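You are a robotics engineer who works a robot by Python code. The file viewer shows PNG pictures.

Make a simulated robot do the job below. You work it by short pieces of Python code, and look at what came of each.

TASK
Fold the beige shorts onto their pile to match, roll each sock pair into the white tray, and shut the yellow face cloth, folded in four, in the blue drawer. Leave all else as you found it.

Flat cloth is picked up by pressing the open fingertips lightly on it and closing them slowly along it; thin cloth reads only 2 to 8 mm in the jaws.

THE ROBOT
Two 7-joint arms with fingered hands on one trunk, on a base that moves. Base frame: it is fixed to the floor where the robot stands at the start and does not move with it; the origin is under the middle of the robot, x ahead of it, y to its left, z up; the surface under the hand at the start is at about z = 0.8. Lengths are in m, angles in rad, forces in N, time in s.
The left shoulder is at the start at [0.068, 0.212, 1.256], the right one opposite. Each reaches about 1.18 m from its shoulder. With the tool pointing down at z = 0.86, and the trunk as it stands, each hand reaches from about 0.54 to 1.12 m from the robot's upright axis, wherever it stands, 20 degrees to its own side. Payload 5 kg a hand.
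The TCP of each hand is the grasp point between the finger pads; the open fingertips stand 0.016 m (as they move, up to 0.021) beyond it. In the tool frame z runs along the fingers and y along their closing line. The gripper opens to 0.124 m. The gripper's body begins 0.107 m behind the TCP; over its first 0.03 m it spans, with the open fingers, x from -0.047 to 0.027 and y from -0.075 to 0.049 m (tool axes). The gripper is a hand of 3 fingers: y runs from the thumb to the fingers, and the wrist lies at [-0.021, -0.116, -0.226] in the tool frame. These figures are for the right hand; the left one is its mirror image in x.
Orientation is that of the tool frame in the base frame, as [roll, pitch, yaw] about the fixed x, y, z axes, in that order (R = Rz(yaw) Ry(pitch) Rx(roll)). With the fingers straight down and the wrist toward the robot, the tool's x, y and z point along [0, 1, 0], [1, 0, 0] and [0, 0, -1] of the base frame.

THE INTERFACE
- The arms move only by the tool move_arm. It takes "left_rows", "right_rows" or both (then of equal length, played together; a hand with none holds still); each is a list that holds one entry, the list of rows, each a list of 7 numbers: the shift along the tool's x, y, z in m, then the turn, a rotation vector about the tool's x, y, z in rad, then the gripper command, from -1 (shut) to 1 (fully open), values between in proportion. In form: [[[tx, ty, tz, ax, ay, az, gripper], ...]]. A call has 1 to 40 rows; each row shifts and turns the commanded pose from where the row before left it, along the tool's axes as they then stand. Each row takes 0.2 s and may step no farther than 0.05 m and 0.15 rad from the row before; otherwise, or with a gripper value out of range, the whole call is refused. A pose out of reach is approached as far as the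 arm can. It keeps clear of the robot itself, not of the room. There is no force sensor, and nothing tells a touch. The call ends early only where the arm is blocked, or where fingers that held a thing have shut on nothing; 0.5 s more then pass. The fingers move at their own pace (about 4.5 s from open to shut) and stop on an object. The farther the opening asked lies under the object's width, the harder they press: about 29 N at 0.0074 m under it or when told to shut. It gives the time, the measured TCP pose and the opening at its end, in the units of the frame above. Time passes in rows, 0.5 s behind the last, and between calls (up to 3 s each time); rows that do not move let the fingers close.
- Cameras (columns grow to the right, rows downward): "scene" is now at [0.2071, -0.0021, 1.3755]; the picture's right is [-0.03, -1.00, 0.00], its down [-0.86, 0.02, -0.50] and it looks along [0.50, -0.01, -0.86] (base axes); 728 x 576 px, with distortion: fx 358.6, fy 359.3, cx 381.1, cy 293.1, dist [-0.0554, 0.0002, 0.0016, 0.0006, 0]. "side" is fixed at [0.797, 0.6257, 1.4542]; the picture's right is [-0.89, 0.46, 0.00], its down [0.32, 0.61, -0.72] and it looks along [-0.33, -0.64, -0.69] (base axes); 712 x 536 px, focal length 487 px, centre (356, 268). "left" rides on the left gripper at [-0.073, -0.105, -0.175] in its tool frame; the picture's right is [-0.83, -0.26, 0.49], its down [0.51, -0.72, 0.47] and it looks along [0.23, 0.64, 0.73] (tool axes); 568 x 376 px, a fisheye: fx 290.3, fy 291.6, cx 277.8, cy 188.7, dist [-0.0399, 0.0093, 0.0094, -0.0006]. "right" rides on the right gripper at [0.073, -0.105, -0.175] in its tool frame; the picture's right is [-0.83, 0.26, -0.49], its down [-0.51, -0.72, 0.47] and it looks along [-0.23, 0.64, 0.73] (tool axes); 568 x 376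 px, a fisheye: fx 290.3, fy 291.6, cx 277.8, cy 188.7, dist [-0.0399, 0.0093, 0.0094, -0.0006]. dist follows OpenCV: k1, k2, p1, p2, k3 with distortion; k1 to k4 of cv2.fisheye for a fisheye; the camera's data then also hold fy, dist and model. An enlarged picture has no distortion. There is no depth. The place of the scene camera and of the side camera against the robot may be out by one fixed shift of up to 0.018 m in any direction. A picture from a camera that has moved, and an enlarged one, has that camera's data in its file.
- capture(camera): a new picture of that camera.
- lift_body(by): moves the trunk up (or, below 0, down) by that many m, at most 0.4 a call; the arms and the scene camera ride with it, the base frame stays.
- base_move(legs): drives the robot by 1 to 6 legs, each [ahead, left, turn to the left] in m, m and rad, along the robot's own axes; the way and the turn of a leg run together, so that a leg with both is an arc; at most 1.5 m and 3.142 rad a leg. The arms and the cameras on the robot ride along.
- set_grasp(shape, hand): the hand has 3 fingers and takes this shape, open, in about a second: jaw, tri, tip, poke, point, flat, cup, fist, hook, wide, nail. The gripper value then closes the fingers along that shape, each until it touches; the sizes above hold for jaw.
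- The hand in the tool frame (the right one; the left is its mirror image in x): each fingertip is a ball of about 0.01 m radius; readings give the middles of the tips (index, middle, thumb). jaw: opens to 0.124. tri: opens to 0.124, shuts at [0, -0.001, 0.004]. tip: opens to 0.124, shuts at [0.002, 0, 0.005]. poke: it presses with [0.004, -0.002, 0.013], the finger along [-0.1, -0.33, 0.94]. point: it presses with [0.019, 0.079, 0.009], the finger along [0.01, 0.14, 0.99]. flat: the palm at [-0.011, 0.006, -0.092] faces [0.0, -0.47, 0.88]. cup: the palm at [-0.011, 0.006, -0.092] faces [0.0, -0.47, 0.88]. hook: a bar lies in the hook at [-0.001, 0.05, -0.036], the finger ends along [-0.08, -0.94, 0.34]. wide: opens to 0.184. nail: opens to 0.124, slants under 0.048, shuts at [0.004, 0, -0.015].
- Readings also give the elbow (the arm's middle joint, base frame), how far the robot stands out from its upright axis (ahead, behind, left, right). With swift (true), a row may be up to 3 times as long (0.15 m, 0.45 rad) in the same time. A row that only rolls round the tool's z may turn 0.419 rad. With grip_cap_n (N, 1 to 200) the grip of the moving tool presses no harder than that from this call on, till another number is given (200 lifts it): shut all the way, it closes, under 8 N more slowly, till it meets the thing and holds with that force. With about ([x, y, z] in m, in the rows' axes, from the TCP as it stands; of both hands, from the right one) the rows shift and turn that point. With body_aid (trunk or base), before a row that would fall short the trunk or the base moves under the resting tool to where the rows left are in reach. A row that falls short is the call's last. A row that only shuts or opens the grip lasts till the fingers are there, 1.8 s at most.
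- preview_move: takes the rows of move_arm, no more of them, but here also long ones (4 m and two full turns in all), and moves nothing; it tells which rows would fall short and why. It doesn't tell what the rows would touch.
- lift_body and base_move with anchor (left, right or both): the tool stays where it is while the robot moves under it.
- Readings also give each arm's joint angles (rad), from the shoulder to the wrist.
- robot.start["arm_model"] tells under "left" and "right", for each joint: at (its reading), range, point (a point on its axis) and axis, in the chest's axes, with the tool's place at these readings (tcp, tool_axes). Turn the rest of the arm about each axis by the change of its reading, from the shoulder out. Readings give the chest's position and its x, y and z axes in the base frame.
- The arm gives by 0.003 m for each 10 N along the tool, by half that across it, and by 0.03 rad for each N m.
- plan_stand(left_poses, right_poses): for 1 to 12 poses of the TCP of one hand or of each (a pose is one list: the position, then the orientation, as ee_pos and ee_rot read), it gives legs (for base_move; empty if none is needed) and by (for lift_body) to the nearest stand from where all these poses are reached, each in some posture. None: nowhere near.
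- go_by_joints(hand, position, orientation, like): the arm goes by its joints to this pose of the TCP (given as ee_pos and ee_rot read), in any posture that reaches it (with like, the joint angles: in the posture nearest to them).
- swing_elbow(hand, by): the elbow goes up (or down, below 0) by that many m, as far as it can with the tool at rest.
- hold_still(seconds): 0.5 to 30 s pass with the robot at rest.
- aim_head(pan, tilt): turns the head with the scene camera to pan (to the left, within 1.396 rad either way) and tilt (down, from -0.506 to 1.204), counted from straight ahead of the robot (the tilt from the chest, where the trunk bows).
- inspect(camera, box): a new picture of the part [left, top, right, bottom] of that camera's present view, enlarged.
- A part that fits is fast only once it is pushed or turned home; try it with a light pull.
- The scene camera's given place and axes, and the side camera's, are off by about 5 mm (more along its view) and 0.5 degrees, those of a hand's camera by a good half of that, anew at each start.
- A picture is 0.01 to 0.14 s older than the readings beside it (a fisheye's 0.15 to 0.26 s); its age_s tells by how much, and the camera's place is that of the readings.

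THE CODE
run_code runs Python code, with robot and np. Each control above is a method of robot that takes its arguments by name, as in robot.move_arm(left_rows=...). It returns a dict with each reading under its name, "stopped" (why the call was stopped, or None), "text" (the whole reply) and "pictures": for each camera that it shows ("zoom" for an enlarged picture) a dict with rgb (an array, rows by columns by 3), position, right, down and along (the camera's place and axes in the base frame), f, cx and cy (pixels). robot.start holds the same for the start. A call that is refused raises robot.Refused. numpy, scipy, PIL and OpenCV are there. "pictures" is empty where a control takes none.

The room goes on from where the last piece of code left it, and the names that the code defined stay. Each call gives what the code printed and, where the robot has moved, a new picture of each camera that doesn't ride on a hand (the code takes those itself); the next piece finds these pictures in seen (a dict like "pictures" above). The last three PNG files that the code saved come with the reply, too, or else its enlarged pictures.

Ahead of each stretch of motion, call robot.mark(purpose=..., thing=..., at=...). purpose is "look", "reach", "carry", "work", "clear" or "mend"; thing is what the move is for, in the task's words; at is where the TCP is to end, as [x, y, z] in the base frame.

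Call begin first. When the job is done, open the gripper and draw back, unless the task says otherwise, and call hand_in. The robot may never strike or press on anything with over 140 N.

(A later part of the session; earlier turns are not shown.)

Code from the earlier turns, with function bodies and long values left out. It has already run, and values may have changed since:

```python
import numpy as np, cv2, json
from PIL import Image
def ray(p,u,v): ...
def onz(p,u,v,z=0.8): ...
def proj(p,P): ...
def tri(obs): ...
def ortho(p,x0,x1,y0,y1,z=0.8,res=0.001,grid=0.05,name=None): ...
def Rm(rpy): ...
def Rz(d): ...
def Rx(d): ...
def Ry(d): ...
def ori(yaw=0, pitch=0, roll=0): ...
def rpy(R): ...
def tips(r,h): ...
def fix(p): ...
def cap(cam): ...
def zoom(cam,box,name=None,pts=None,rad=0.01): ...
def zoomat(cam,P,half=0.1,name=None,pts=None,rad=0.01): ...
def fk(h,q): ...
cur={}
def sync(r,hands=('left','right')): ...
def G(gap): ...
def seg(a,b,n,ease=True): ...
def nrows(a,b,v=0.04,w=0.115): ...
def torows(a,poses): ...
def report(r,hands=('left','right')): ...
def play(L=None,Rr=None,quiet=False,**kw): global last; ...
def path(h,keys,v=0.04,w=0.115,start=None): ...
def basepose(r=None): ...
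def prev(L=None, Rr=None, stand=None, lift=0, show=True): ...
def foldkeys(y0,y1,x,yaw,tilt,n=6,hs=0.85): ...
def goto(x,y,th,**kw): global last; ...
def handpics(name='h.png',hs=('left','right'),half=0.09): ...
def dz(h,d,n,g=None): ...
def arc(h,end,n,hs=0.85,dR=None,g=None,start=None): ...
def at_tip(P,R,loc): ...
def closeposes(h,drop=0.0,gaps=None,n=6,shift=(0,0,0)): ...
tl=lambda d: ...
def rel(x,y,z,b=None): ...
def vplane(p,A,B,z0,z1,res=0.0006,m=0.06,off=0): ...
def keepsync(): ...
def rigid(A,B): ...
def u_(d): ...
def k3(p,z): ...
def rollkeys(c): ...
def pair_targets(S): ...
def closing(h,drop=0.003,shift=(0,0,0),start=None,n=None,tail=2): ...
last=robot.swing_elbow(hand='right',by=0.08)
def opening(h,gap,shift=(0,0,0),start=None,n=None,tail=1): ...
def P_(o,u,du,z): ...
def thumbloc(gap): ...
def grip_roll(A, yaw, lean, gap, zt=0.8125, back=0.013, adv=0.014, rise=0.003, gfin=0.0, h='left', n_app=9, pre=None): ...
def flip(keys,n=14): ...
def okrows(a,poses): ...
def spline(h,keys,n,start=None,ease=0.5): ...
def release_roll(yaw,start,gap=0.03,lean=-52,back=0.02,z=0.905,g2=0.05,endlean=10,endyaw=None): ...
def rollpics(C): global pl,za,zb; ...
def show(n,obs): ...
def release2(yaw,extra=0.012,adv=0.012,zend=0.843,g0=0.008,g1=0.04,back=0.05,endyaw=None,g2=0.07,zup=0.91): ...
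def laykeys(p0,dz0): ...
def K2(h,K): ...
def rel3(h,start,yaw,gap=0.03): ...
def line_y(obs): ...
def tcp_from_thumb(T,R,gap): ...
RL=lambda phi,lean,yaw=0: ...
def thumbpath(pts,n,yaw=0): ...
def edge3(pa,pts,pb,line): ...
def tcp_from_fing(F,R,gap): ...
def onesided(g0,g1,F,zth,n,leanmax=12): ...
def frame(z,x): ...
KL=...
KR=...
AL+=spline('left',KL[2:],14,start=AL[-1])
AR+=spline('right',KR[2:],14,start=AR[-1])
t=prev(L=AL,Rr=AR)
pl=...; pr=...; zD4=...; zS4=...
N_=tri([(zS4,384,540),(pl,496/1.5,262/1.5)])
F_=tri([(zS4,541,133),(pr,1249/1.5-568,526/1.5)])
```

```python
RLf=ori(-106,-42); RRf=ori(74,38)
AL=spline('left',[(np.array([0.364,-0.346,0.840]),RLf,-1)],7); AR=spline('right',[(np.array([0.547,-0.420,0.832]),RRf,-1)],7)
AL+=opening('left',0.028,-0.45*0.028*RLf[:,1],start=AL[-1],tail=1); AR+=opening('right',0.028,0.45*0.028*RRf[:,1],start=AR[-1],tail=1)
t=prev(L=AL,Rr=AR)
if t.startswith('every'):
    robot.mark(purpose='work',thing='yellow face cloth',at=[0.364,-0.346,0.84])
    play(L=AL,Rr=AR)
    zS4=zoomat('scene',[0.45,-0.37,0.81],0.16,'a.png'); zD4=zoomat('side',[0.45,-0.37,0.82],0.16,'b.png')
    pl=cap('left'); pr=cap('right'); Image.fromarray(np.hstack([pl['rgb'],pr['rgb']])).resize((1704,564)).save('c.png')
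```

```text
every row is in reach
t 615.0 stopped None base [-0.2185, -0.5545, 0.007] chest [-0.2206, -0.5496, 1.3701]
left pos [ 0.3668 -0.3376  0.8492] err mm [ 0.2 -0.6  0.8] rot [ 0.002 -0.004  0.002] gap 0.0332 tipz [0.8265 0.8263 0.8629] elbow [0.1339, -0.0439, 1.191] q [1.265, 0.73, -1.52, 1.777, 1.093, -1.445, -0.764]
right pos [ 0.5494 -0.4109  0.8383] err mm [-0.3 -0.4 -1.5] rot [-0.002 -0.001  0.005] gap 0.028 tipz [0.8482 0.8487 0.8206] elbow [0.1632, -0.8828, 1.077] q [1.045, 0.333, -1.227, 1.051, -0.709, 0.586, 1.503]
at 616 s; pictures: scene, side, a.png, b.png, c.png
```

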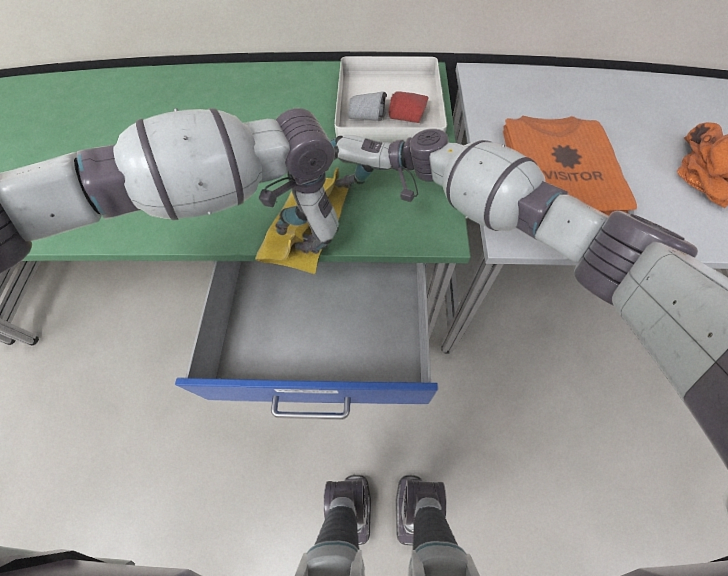

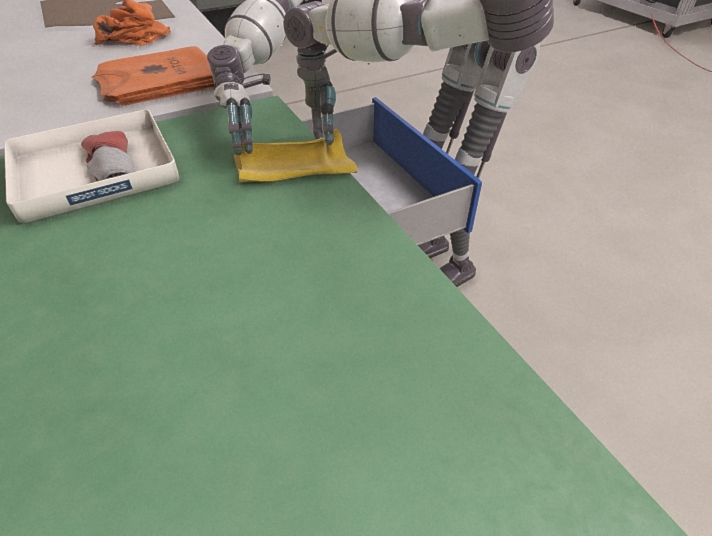

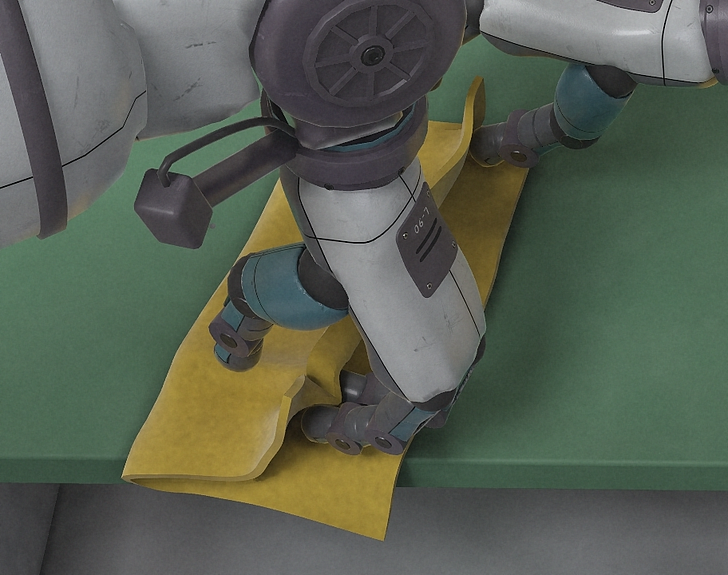

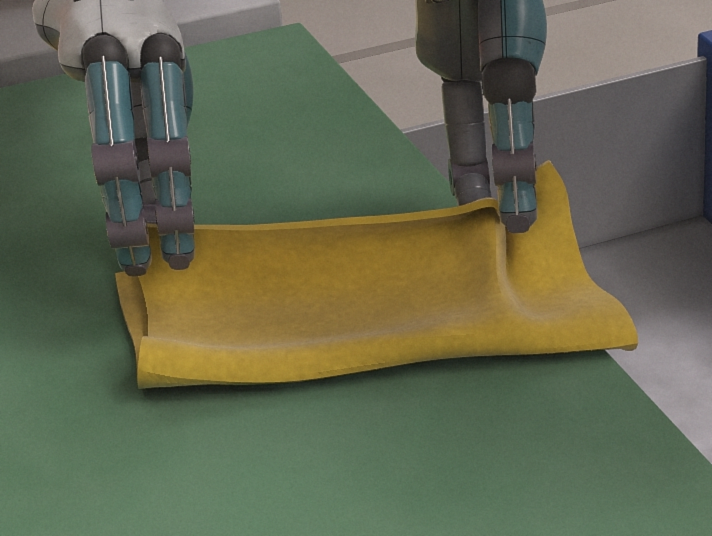

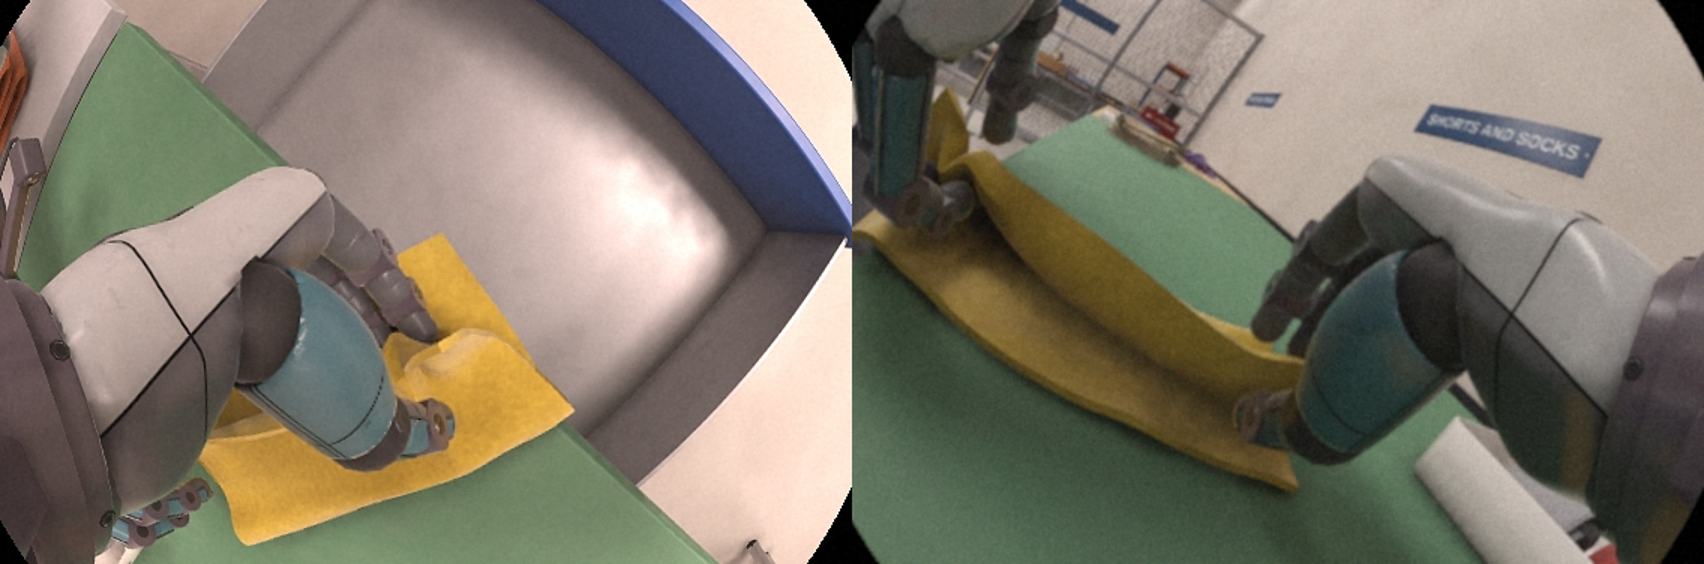

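```python
robot.mark(purpose='clear',thing='yellow face cloth',at=[0.35,-0.40,0.87])
uo=u_(-106)
AL=spline('left',[(cur['left'][0]+0.03*uo+[0,0,0.002],RLf,G(0.034)),(cur['left'][0]+0.062*uo+[0,0,0.022],ori(-106,-35),G(0.038))],8)
AR=spline('right',[(cur['right'][0]+0.025*uo+[0,0,0.001],RRf,G(0.034)),(cur['right'][0]+0.058*uo+[0,0,0.02],RRf,G(0.038))],8)
play(L=AL,Rr=AR)
zS4=zoomat('scene',[0.45,-0.37,0.81],0.16,'a.png'); zD4=zoomat('side',[0.45,-0.37,0.82],0.16,'b.png')
pl=cap('left'); pr=cap('right'); Image.fromarray(np.hstack([pl['rgb'],pr['rgb']])).resize((1704,564)).save('c.png')
```

```text
t 617.8 stopped None base [-0.2185, -0.5545, 0.007] chest [-0.2204, -0.5495, 1.37]
left pos [ 0.3497 -0.3974  0.871 ] err mm [ 0.2 -0.8  0.6] rot [ 0.004 -0.001  0.004] gap 0.0356 tipz [0.8503 0.8514 0.8843] elbow [0.1411, -0.0572, 1.1852] q [1.253, 0.693, -1.461, 1.822, 1.171, -1.438, -0.726]
right pos [ 0.5336 -0.4664  0.8587] err mm [-0.1 -0.2 -1.1] rot [-0.002 -0.001  0.003] gap 0.038 tipz [0.8722 0.8719 0.8381] elbow [0.1461, -0.9431, 1.088] q [1.04, 0.464, -1.23, 1.194, -0.7, 0.579, 1.538]
at 618 s; pictures: scene, side, a.png, b.png, c.png
```

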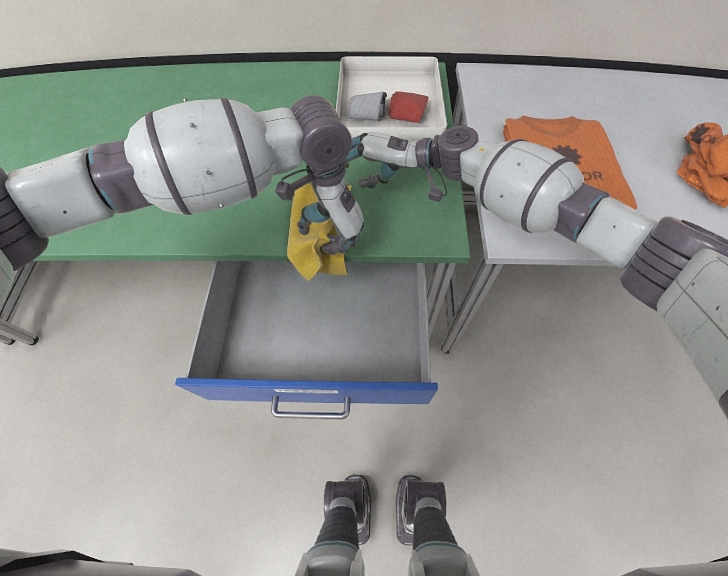

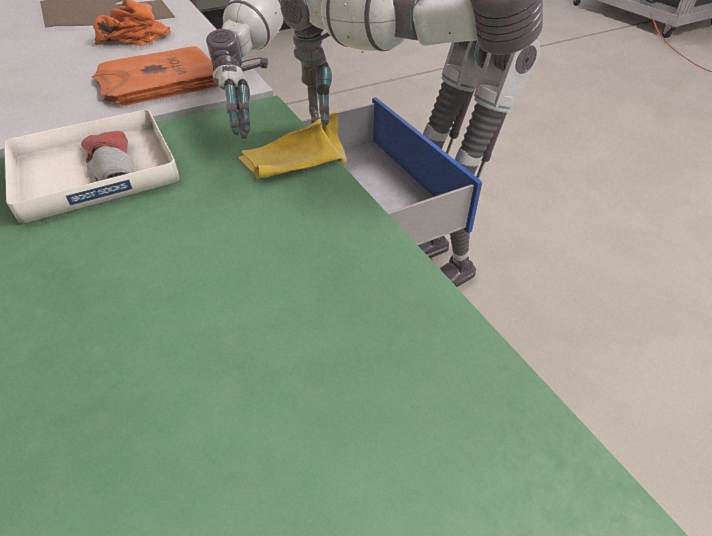

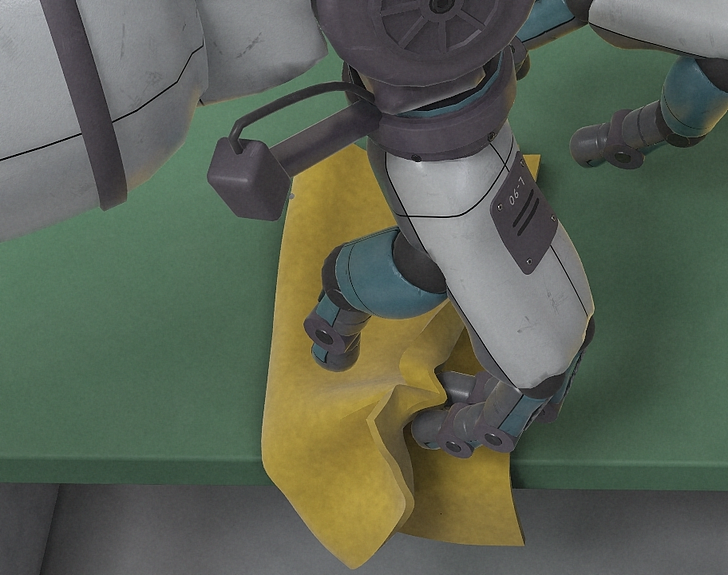

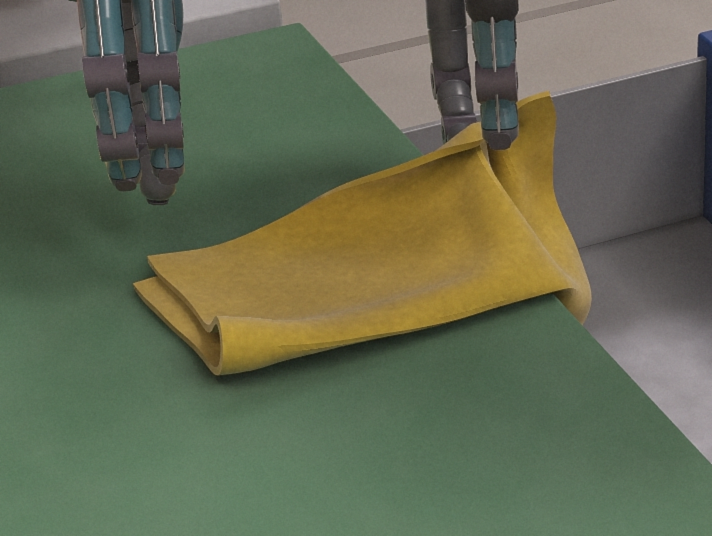

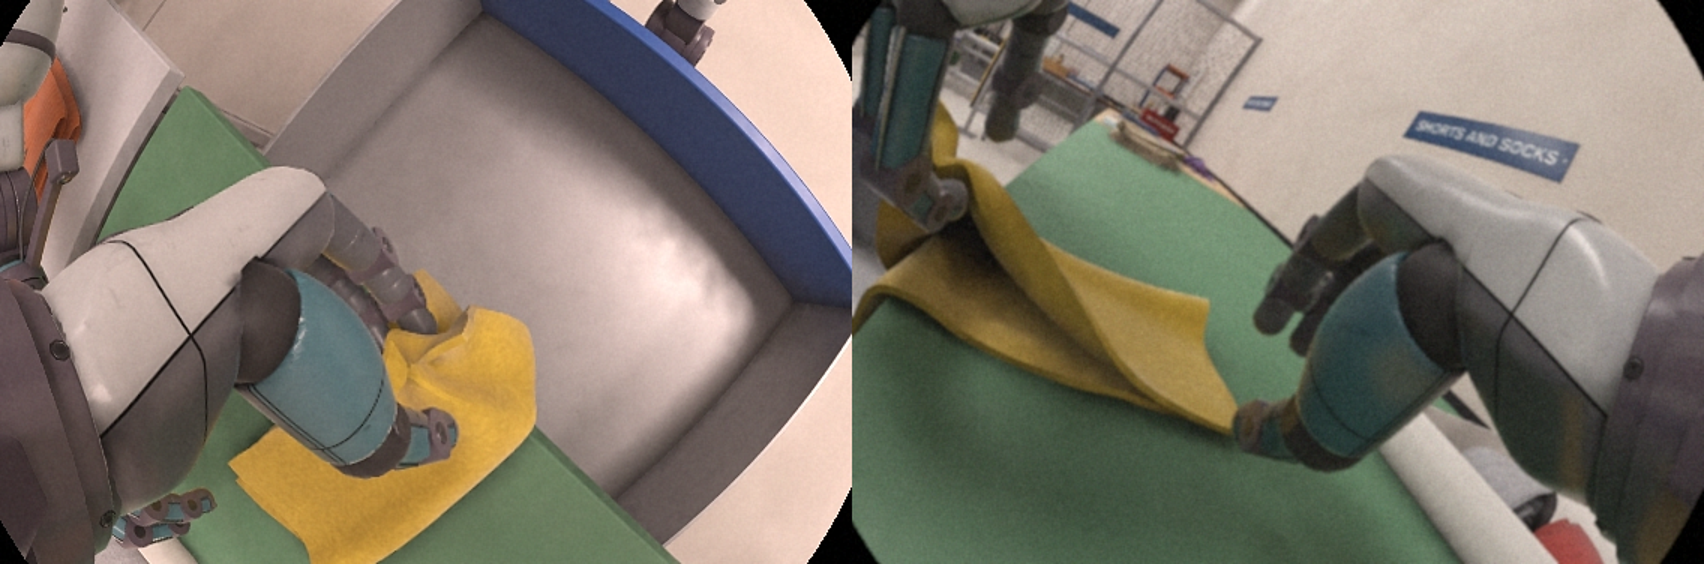

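```python
print(tips(last,'left'))
print('far low',tri([(zD4,134,285),(pl,237/1.5,478/1.5)]),onz(zD4,134,285,0.803),onz(zS4,540,155,0.806))
print('far top',tri([(zD4,149,257),(pl,228/1.5,463/1.5)]))
print('far tube',tri([(zD4,222,320),(zS4,356,143),(pr,1207/1.5-568,298/1.5)]))
print('near low',tri([(zS4,523,545),(pl,425/1.5,269/1.5)]))
print('near tube',tri([(zS4,352,569),(zD4,587,322)]))
print('A',tri([(zS4,372,418),(zD4,551,95),(pl,470/1.5,307/1.5)]))
print('tube line',[np.round(onz(zS4,u,v,0.81),3) for u,v in[(290,220),(275,320),(263,440)]],'low edge',np.round(onz(zS4,510,470,0.801),3))
zL5=zoomat('left',tips(last,'left')[:2].mean(0),0.045,'a.png'); zR5=zoomat('right',tips(last,'left')[:2].mean(0),0.06,'b.png')
```

```text
[[ 0.3355 -0.4142  0.8503]
 [ 0.3594 -0.4215  0.8514]
 [ 0.3574 -0.3713  0.8843]]
far low (array([ 0.5648, -0.4391,  0.8049]), [0.00032606160704166557, 0.00032606160704166503]) [ 0.5642 -0.4427  0.803 ] [ 0.5565 -0.4572  0.806 ]
far top (array([ 0.5506, -0.4514,  0.8137]), [0.00031274297732065173, 0.0003127429773206494])
far tube (array([ 0.5385, -0.3491,  0.8324]), [0.007485912434339025, 0.0074057903331968935, 0.008650374119561478])
near low (array([ 0.3302, -0.4521,  0.7426]), [0.001679747196818082, 0.0016797471968179702])
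near tube (array([ 0.3093, -0.3611,  0.75  ]), [0.00232225748727846, 0.0023222574872784627])
A (array([ 0.3093, -0.3977,  0.8868]), [0.005675733236188022, 0.0028638985506395168, 0.0059109659619998286])
tube line [array([ 0.503, -0.319,  0.81 ]), array([ 0.433, -0.319,  0.81 ]), array([ 0.355, -0.322,  0.81 ])] low edge [ 0.343 -0.451  0.801]
at 618 s; pictures: a.png, b.png
```

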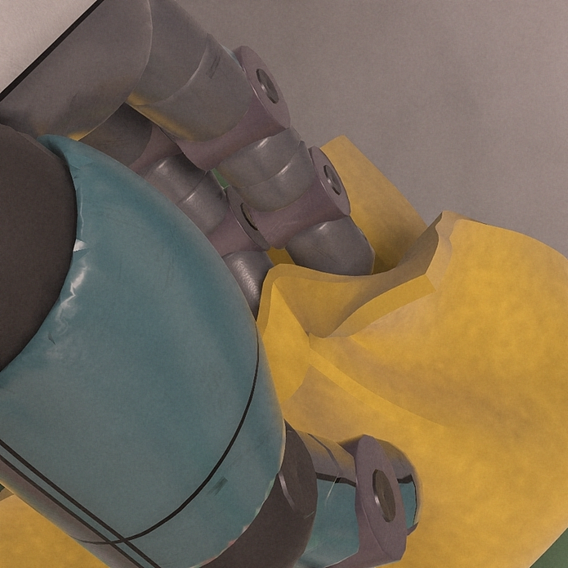

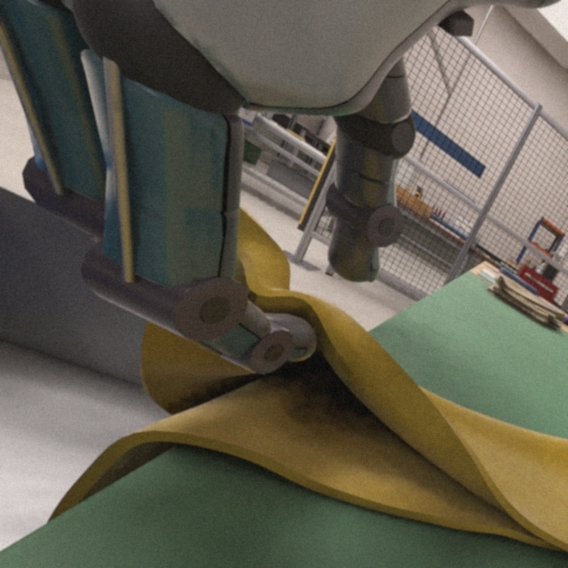

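```python
robot.mark(purpose='mend',thing='yellow face cloth',at=[0.545,-0.392,0.818])
R90=ori(90,0)
AR=spline('right',[(np.array([0.52,-0.425,0.862]),ori(82,18),G(0.038)),(np.array([0.505,-0.392,0.832]),R90,G(0.038))],9)
AR+=[[np.array([0.505,-0.392,0.823]),R90,G(0.038)],[np.array([0.505,-0.392,0.818]),R90,G(0.038)]]
t=prev(Rr=AR)
if t.startswith('every'):
    play(Rr=AR); print(tips(last,'right'))
    zD4=zoomat('side',[0.48,-0.39,0.82],0.12,'b.png'); zR5=zoomat('right',[0.50,-0.39,0.81],0.08,'a.png')
```

```text
every row is in reach
t 620.8 stopped None base [-0.2185, -0.5545, 0.007] chest [-0.2216, -0.5496, 1.3703]
right pos [ 0.5052 -0.3915  0.8195] err mm [0.2 0.5 1.5] rot [ 0.004  0.002 -0.004] gap 0.0384 tipz [0.8145 0.8144 0.8162] elbow [0.258, -0.807, 1.2289] q [1.478, 0.175, -1.869, 1.038, -1.031, 0.691, 2.117]
[[ 0.4953 -0.3638  0.8145]
 [ 0.5213 -0.3633  0.8144]
 [ 0.5048 -0.421   0.8162]]
at 621 s; pictures: scene, side, b.png, a.png
```

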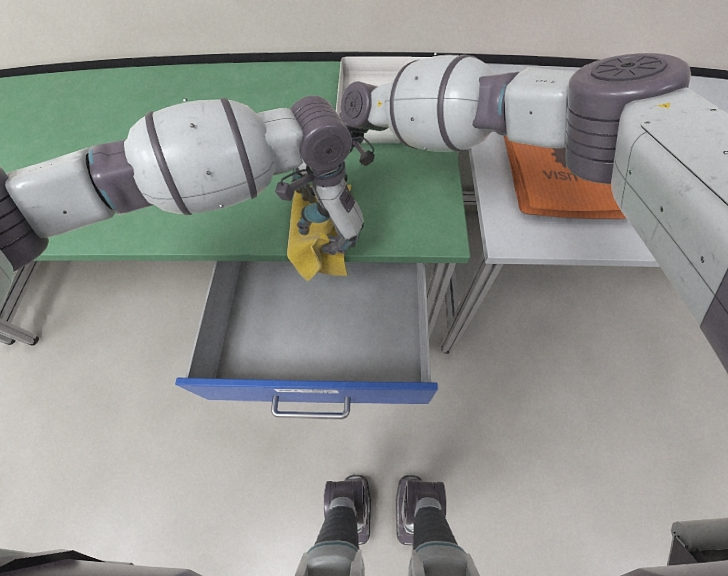

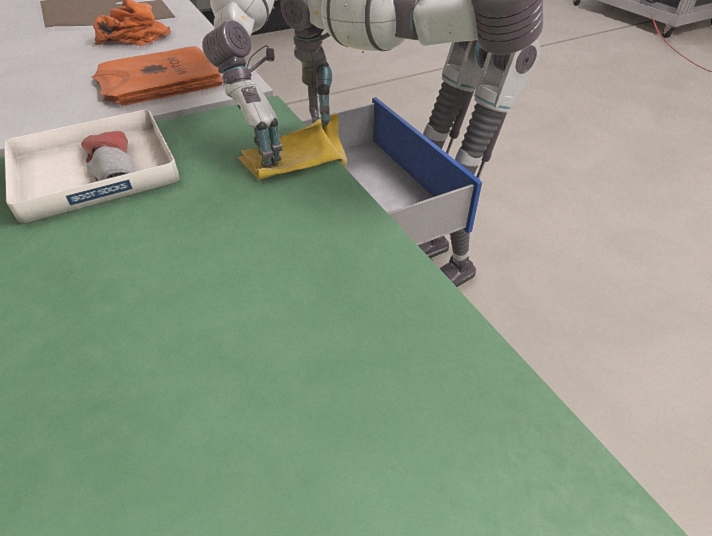

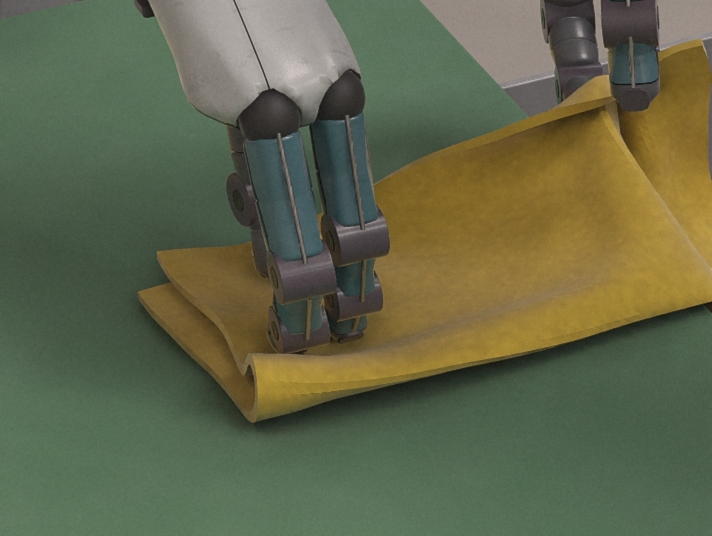

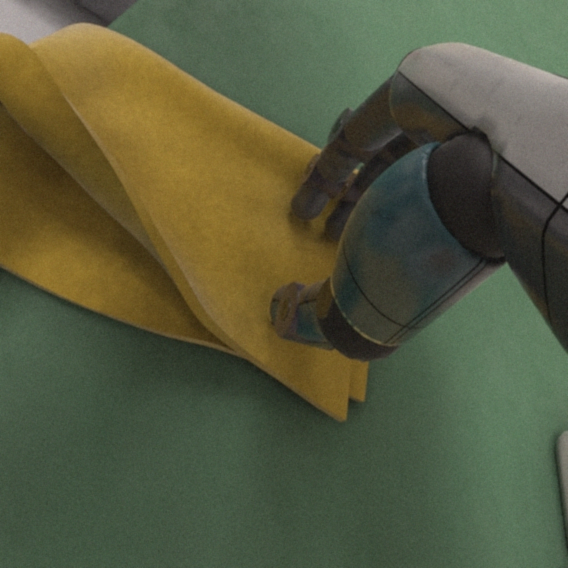

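```python
AR=spline('right',[(np.array([0.545,-0.392,0.819]),R90,G(0.038))],11)
Rl=ori(-96,0); gl=0.038
AL=spline('left',[(tcp_from_fing([0.358,-0.413,0.836],Rl,gl),Rl,G(gl))],11)
t=prev(L=AL,Rr=AR)
if t.startswith('every'):
    play(L=AL,Rr=AR); print(tips(last,'left'))
    zS4=zoomat('scene',[0.42,-0.39,0.81],0.15,'a.png'); zD4=zoomat('side',[0.45,-0.39,0.82],0.14,'b.png')
    pl=cap('left'); pr=cap('right'); Image.fromarray(np.hstack([pl['rgb'],pr['rgb']])).resize((1704,564)).save('c.png')
```

```text
every row is in reach
t 623.6 stopped None base [-0.2185, -0.5545, 0.007] chest [-0.2208, -0.5495, 1.37]
left pos [ 0.361  -0.3842  0.8423] err mm [-0.1 -0.5  1.3] rot [-0.002  0.     0.002] gap 0.0364 tipz [0.837  0.8386 0.8375] elbow [0.0591, 0.005, 1.155] q [1.035, 0.86, -1.218, 1.672, 1.684, -1.056, -1.114]
right pos [ 0.5441 -0.3915  0.8199] err mm [-0.9  0.5  0.9] rot [ 0.004  0.002 -0.004] gap 0.028 tipz [0.8154 0.8145 0.817 ] elbow [0.256, -0.7738, 1.217] q [1.45, 0.106, -1.81, 0.85, -0.986, 0.785, 2.0]
[[ 0.3507 -0.4111  0.837 ]
 [ 0.3732 -0.4134  0.8386]
 [ 0.3644 -0.3545  0.8375]]
at 624 s; pictures: scene, side, a.png, b.png, c.png
```

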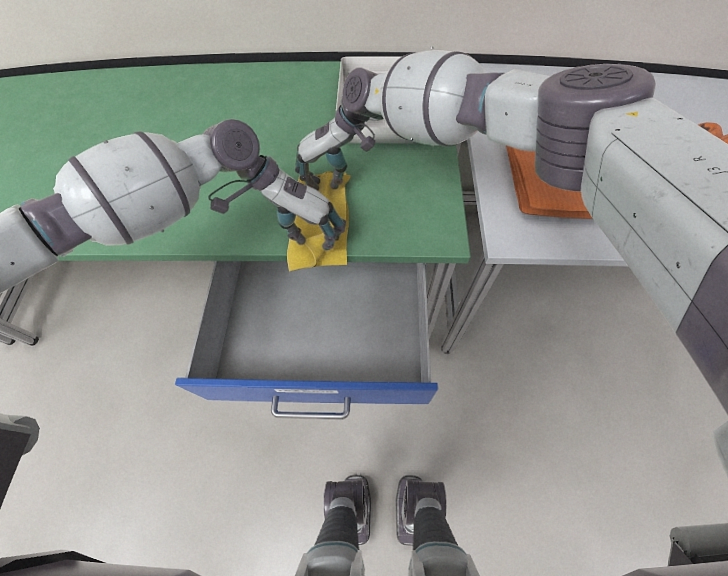

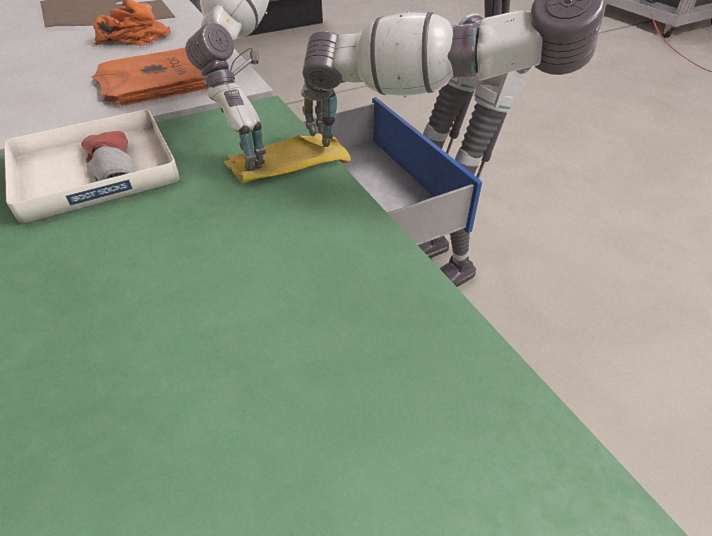

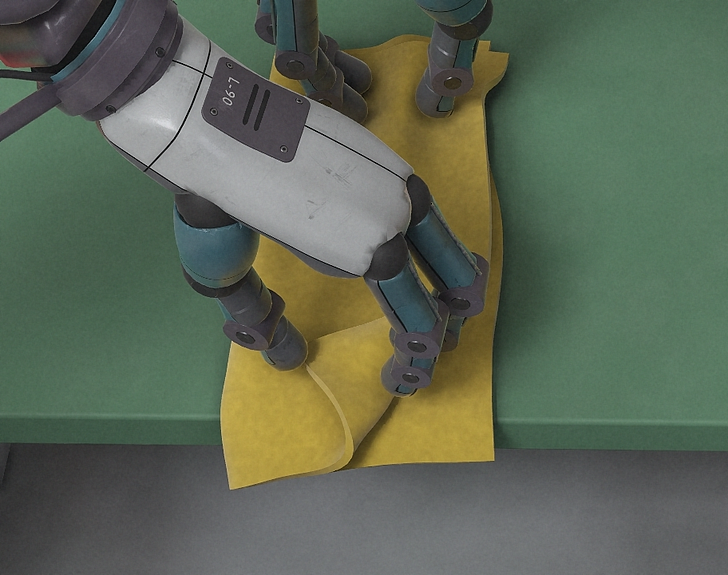

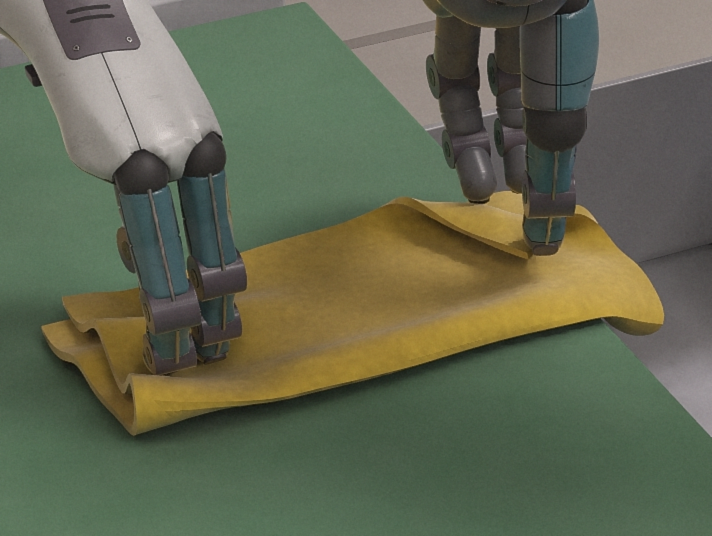

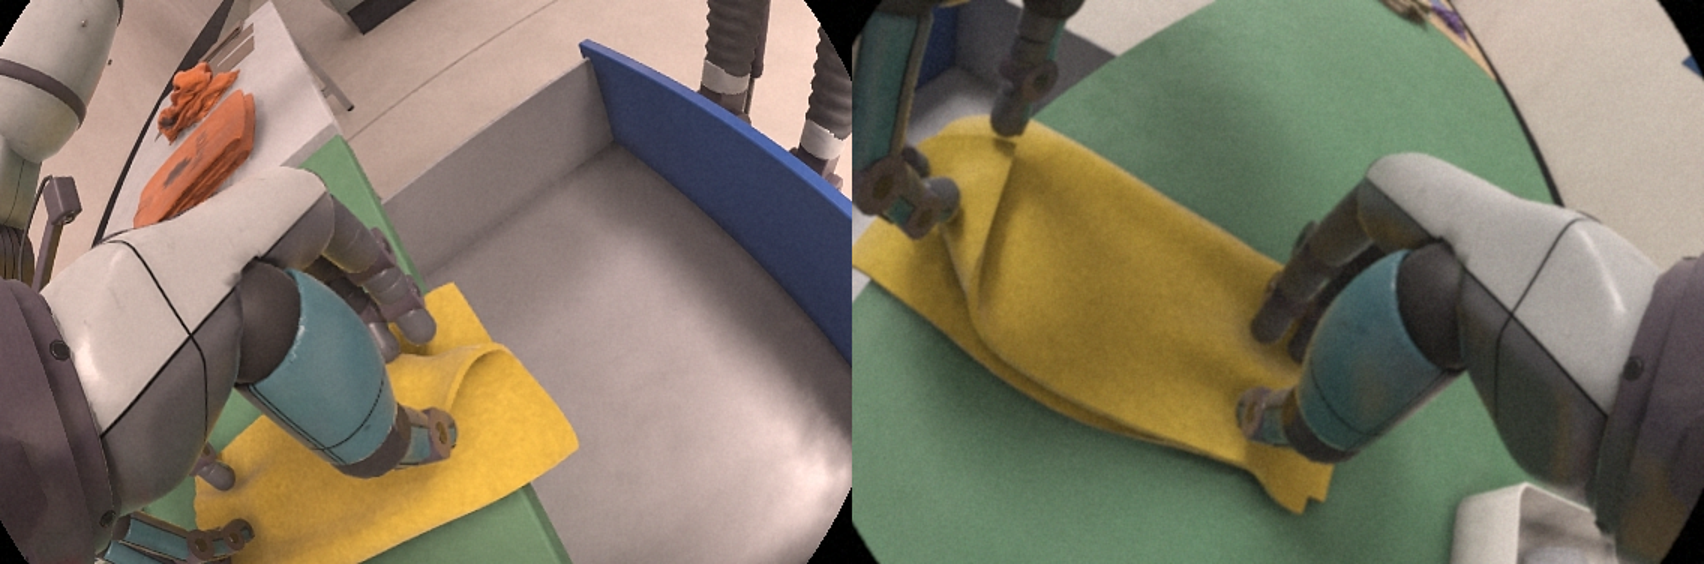

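```python
print('A',tri([(zS4,306,364),(zD4,530,257),(pr,1021/1.5-568,137/1.5)]))
print('fold far',tri([(zD4,403,198),(pr,975/1.5-568,315/1.5)]))
print('fold near',tri([(zS4,350,460),(pl,497/1.5,345/1.5)]))
print('near low',tri([(zS4,494,461),(pl,452/1.5,282/1.5)])); print('near tube',tri([(zS4,230,489),(zD4,660,330),(pl,579/1.5,447/1.5)]))
zR5=zoomat('right',[0.37,-0.38,0.82],0.06,'a.png'); zD5=zoomat('side',[0.37,-0.38,0.82],0.07,'b.png'); zS5=zoomat('scene',[0.36,-0.385,0.82],0.07,'c.png')
```

```text
A (array([ 0.3683, -0.3589,  0.8246]), [0.006579047199822781, 0.002103427805675336, 0.006767882182046966])
fold far (array([ 0.4073, -0.4421,  0.8226]), [0.0038714742214828552, 0.003871474221482931])
fold near (array([ 0.3209, -0.3892,  0.8086]), [0.0011610681484559007, 0.0011610681484559354])
near low (array([ 0.3278, -0.4574,  0.7945]), [0.0004965557060155586, 0.00049655570601557])
near tube (array([ 0.3151, -0.323 ,  0.7844]), [0.002589453486355635, 0.0010733101714943082, 0.0015725295119987542])
at 624 s; pictures: a.png, b.png, c.png
```

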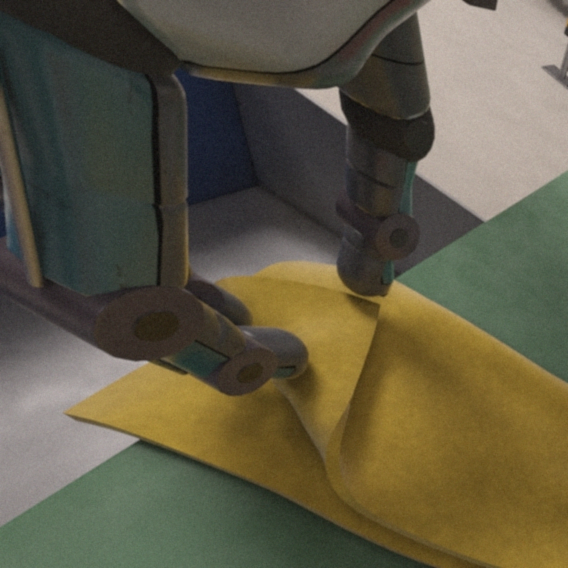

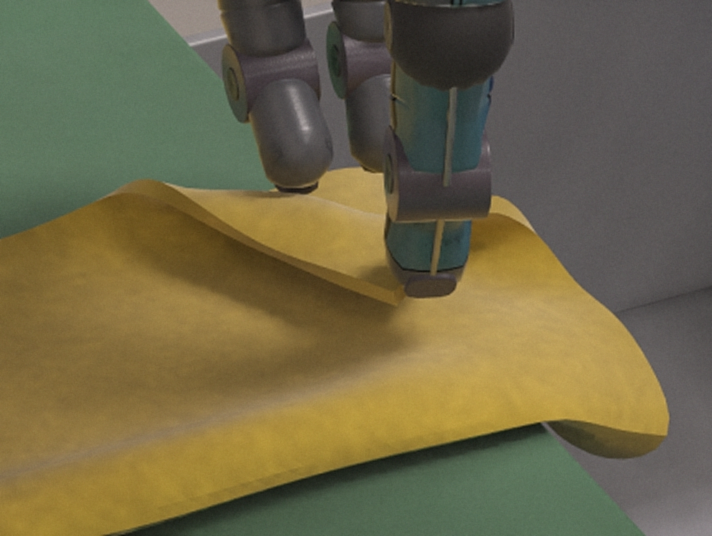

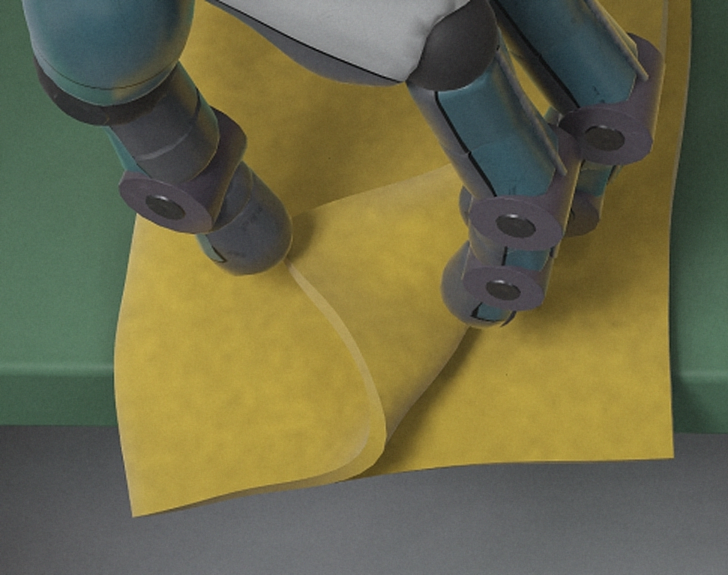

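```python
robot.mark(purpose='clear',thing='yellow face cloth',at=[0.335,-0.378,0.925])
AL=spline('left',[(np.array([0.36,-0.384,0.885]),ori(-92,0),G(0.04)),(np.array([0.335,-0.378,0.925]),ori(-65,10),G(0.05))],9)
play(L=AL)
zS4=zoomat('scene',[0.42,-0.39,0.81],0.15,'a.png'); zD4=zoomat('side',[0.45,-0.39,0.82],0.14,'b.png'); zR5=zoomat('right',[0.37,-0.39,0.81],0.08,'c.png')
```

```text
t 626.0 stopped None base [-0.2185, -0.5545, 0.007] chest [-0.2213, -0.5494, 1.3703]
left pos [ 0.3338 -0.3788  0.9259] err mm [-1.2 -0.8  0.9] rot [-0.004 -0.002 -0.001] gap 0.046 tipz [0.9267 0.9266 0.9159] elbow [-0.0239, 0.075, 1.1998] q [0.942, 1.1, -1.14, 2.002, 1.477, -0.668, -0.473]
at 626 s; pictures: scene, side, a.png, b.png, c.png
```

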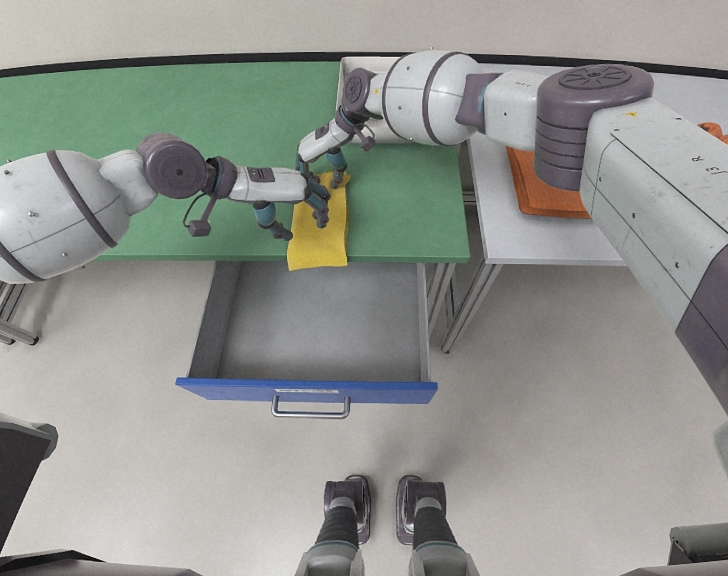

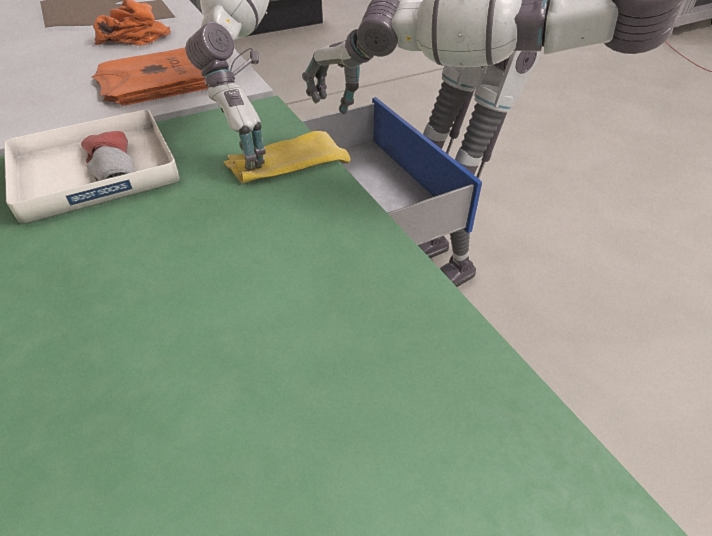

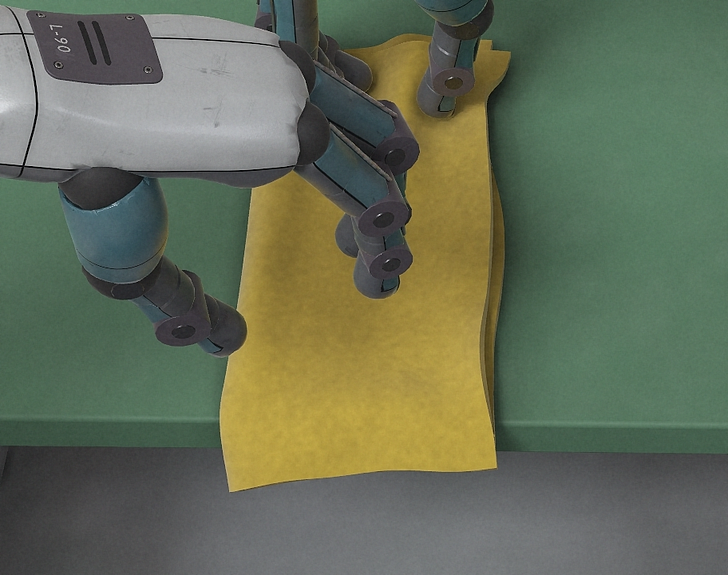

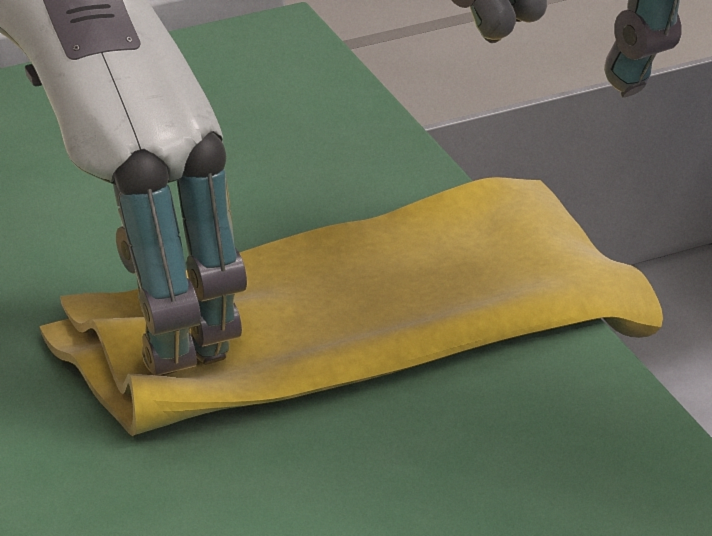

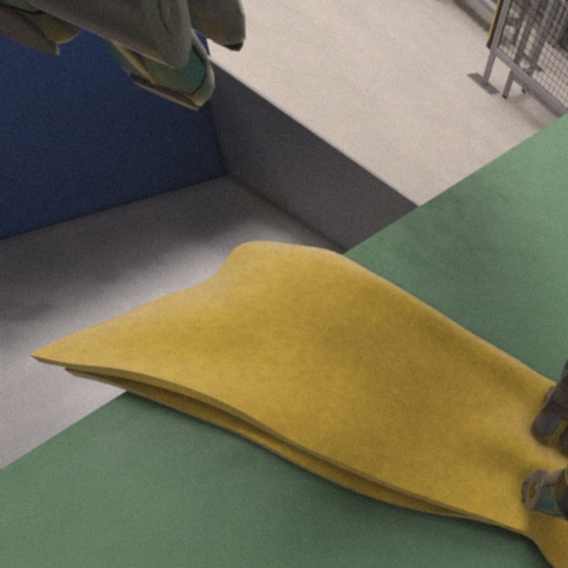

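```python
print('top corner',tri([(zS4,497,468),(zR5,31,355),(zD4,541,181)]),'low',tri([(zR5,66,368),(zS4,494,461)]))
yE=-0.391; R52=ori(0,52); g=0.055
A=spline('left',[(np.array([0.30,-0.386,0.885]),ori(-28,33),G(g)),(tcp_from_thumb([0.272,yE,0.785],R52,g),R52,G(g)),(tcp_from_thumb([0.305,yE,0.769],R52,g),R52,G(g)),(tcp_from_thumb([0.333,yE,0.768],R52,g),R52,G(g))],18)
for a in A:
    g_=(a[2]+1)/2*0.124; th=a[0]+a[1]@thumbloc(g_); fi=a[0]+a[1]@np.array([0,g_/2+0.0105,0.005]); print(np.round(th,3),np.round(fi,3),np.round(a[0]+a[1]@[0.021,-0.116,-0.226],3),np.round(a[0]+a[1]@[-0.073,-0.105,-0.175],3))
t=prev(L=A)
```

```text
top corner (array([ 0.3178, -0.4586,  0.8057]), [0.001786220687571516, 0.0012628888109837372, 0.0014510337185804378]) low (array([ 0.3251, -0.4571,  0.8025]), [0.0007906549407467466, 0.0007906549407467602])
[ 0.315 -0.346  0.911] [ 0.349 -0.413  0.926] [ 0.275 -0.229  1.122] [ 0.202 -0.291  1.073]
[ 0.309 -0.348  0.908] [ 0.347 -0.412  0.925] [ 0.258 -0.228  1.114] [ 0.19  -0.295  1.065]
[ 0.303 -0.351  0.903] [ 0.344 -0.412  0.924] [ 0.238 -0.228  1.104] [ 0.176 -0.301  1.056]
[ 0.297 -0.354  0.898] [ 0.341 -0.411  0.921] [ 0.216 -0.23   1.092] [ 0.161 -0.309  1.044]
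[ 0.29  -0.358  0.891] [ 0.339 -0.409  0.918] [ 0.193 -0.233  1.077] [ 0.146 -0.318  1.031]
[ 0.284 -0.361  0.883] [ 0.336 -0.408  0.914] [ 0.169 -0.239  1.06 ] [ 0.131 -0.329  1.016]
[ 0.279 -0.366  0.874] [ 0.333 -0.406  0.91 ] [ 0.146 -0.247  1.042] [ 0.119 -0.342  1.   ]
[ 0.275 -0.37   0.865] [ 0.331 -0.404  0.904] [ 0.125 -0.258  1.022] [ 0.108 -0.357  0.983]
[ 0.273 -0.374  0.856] [ 0.33  -0.401  0.898] [ 0.106 -0.272  1.001] [ 0.1   -0.373  0.965]
[ 0.272 -0.378  0.845] [ 0.328 -0.4    0.891] [ 0.089 -0.287  0.979] [ 0.093 -0.389  0.944]
[ 0.271 -0.381  0.833] [ 0.326 -0.398  0.882] [ 0.074 -0.304  0.956] [ 0.088 -0.406  0.923]
[ 0.27  -0.384  0.82 ] [ 0.324 -0.396  0.873] [ 0.062 -0.322  0.932] [ 0.086 -0.422  0.901]
[ 0.27  -0.387  0.808] [ 0.322 -0.395  0.863] [ 0.053 -0.339  0.908] [ 0.085 -0.438  0.88 ]
[ 0.271 -0.389  0.796] [ 0.32  -0.393  0.853] [ 0.046 -0.356  0.885] [ 0.087 -0.452  0.86 ]
[ 0.272 -0.391  0.784] [ 0.319 -0.391  0.844] [ 0.042 -0.37   0.865] [ 0.089 -0.464  0.842]
[ 0.294 -0.391  0.771] [ 0.341 -0.391  0.831] [ 0.064 -0.37   0.852] [ 0.111 -0.464  0.829]
[ 0.316 -0.391  0.768] [ 0.363 -0.391  0.828] [ 0.086 -0.37   0.849] [ 0.133 -0.464  0.826]
[ 0.333 -0.391  0.768] [ 0.38  -0.391  0.828] [ 0.103 -0.37   0.848] [ 0.15  -0.464  0.826]
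every row is in reach
at 626 s; pictures: scene, side
```

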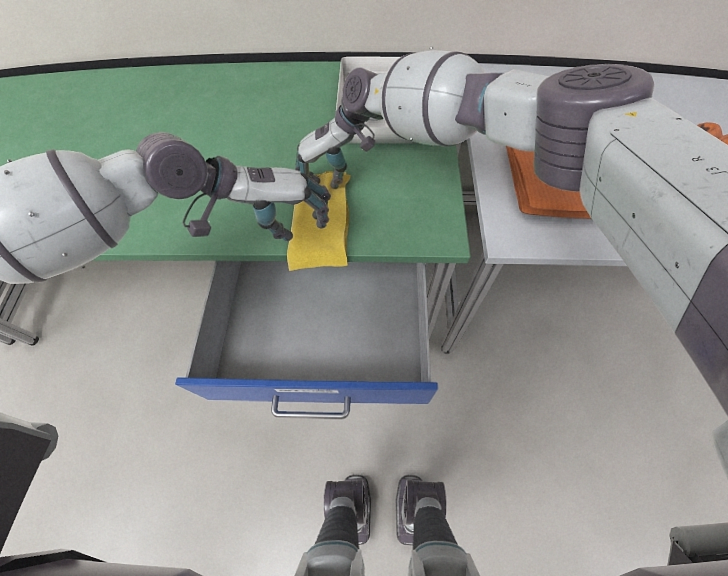

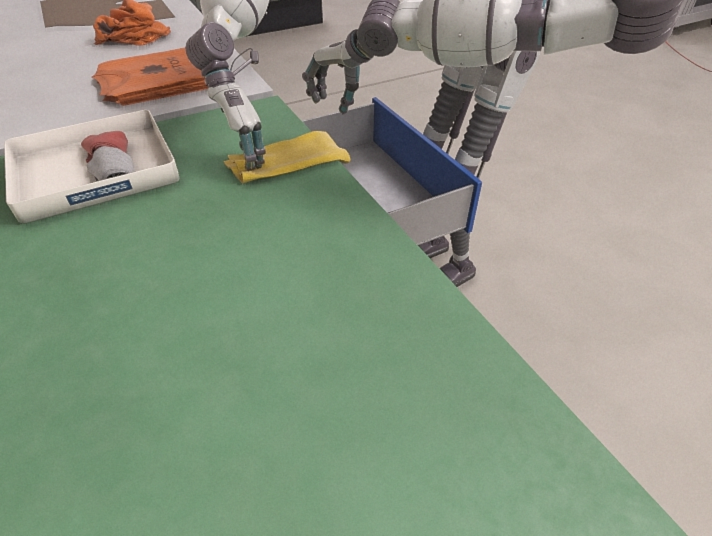

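```python
robot.mark(purpose='reach',thing='yellow face cloth',at=[0.35,yE,0.825])
A=spline('left',[(np.array([0.30,-0.386,0.885]),ori(-28,33),G(g)),(tcp_from_thumb([0.276,yE,0.785],R52,g),R52,G(g)),(tcp_from_thumb([0.305,yE,0.769],R52,g),R52,G(g)),(tcp_from_thumb([0.330,yE,0.770],R52,g),R52,G(g))],18)
A+=thumbpath([(0.330,yE,0.770,52,g),(0.331,yE,0.788,56,0.048),(0.333,yE,0.806,59,0.04),(0.343,yE,0.8155,61,0.032)],8)
t=prev(L=A)
if t.startswith('every'):
    play(L=A); print(tips(last,'left'))
    zL5=zoomat('left',[0.335,-0.40,0.82],0.06,'a.png'); zD5=zoomat('side',[0.34,-0.39,0.82],0.08,'b.png'); zR5=zoomat('right',[0.34,-0.39,0.82],0.07,'c.png')
```

```text
every row is in reach
t 632.4 stopped None base [-0.2185, -0.5545, 0.007] chest [-0.221, -0.5497, 1.3701]
left pos [ 0.3516 -0.391   0.8419] err mm [-0.3  0.   1. ] rot [ 0.002 -0.002 -0.001] gap 0.0356 tipz [0.8627 0.8633 0.8159] elbow [-0.2859, -0.163, 0.9278] q [-0.08, 0.407, -0.438, 1.887, -1.763, -0.564, 1.991]
[[ 0.3696 -0.3984  0.8627]
 [ 0.3679 -0.3748  0.8633]
 [ 0.3415 -0.3902  0.8159]]
at 633 s; pictures: scene, side, a.png, b.png, c.png
```

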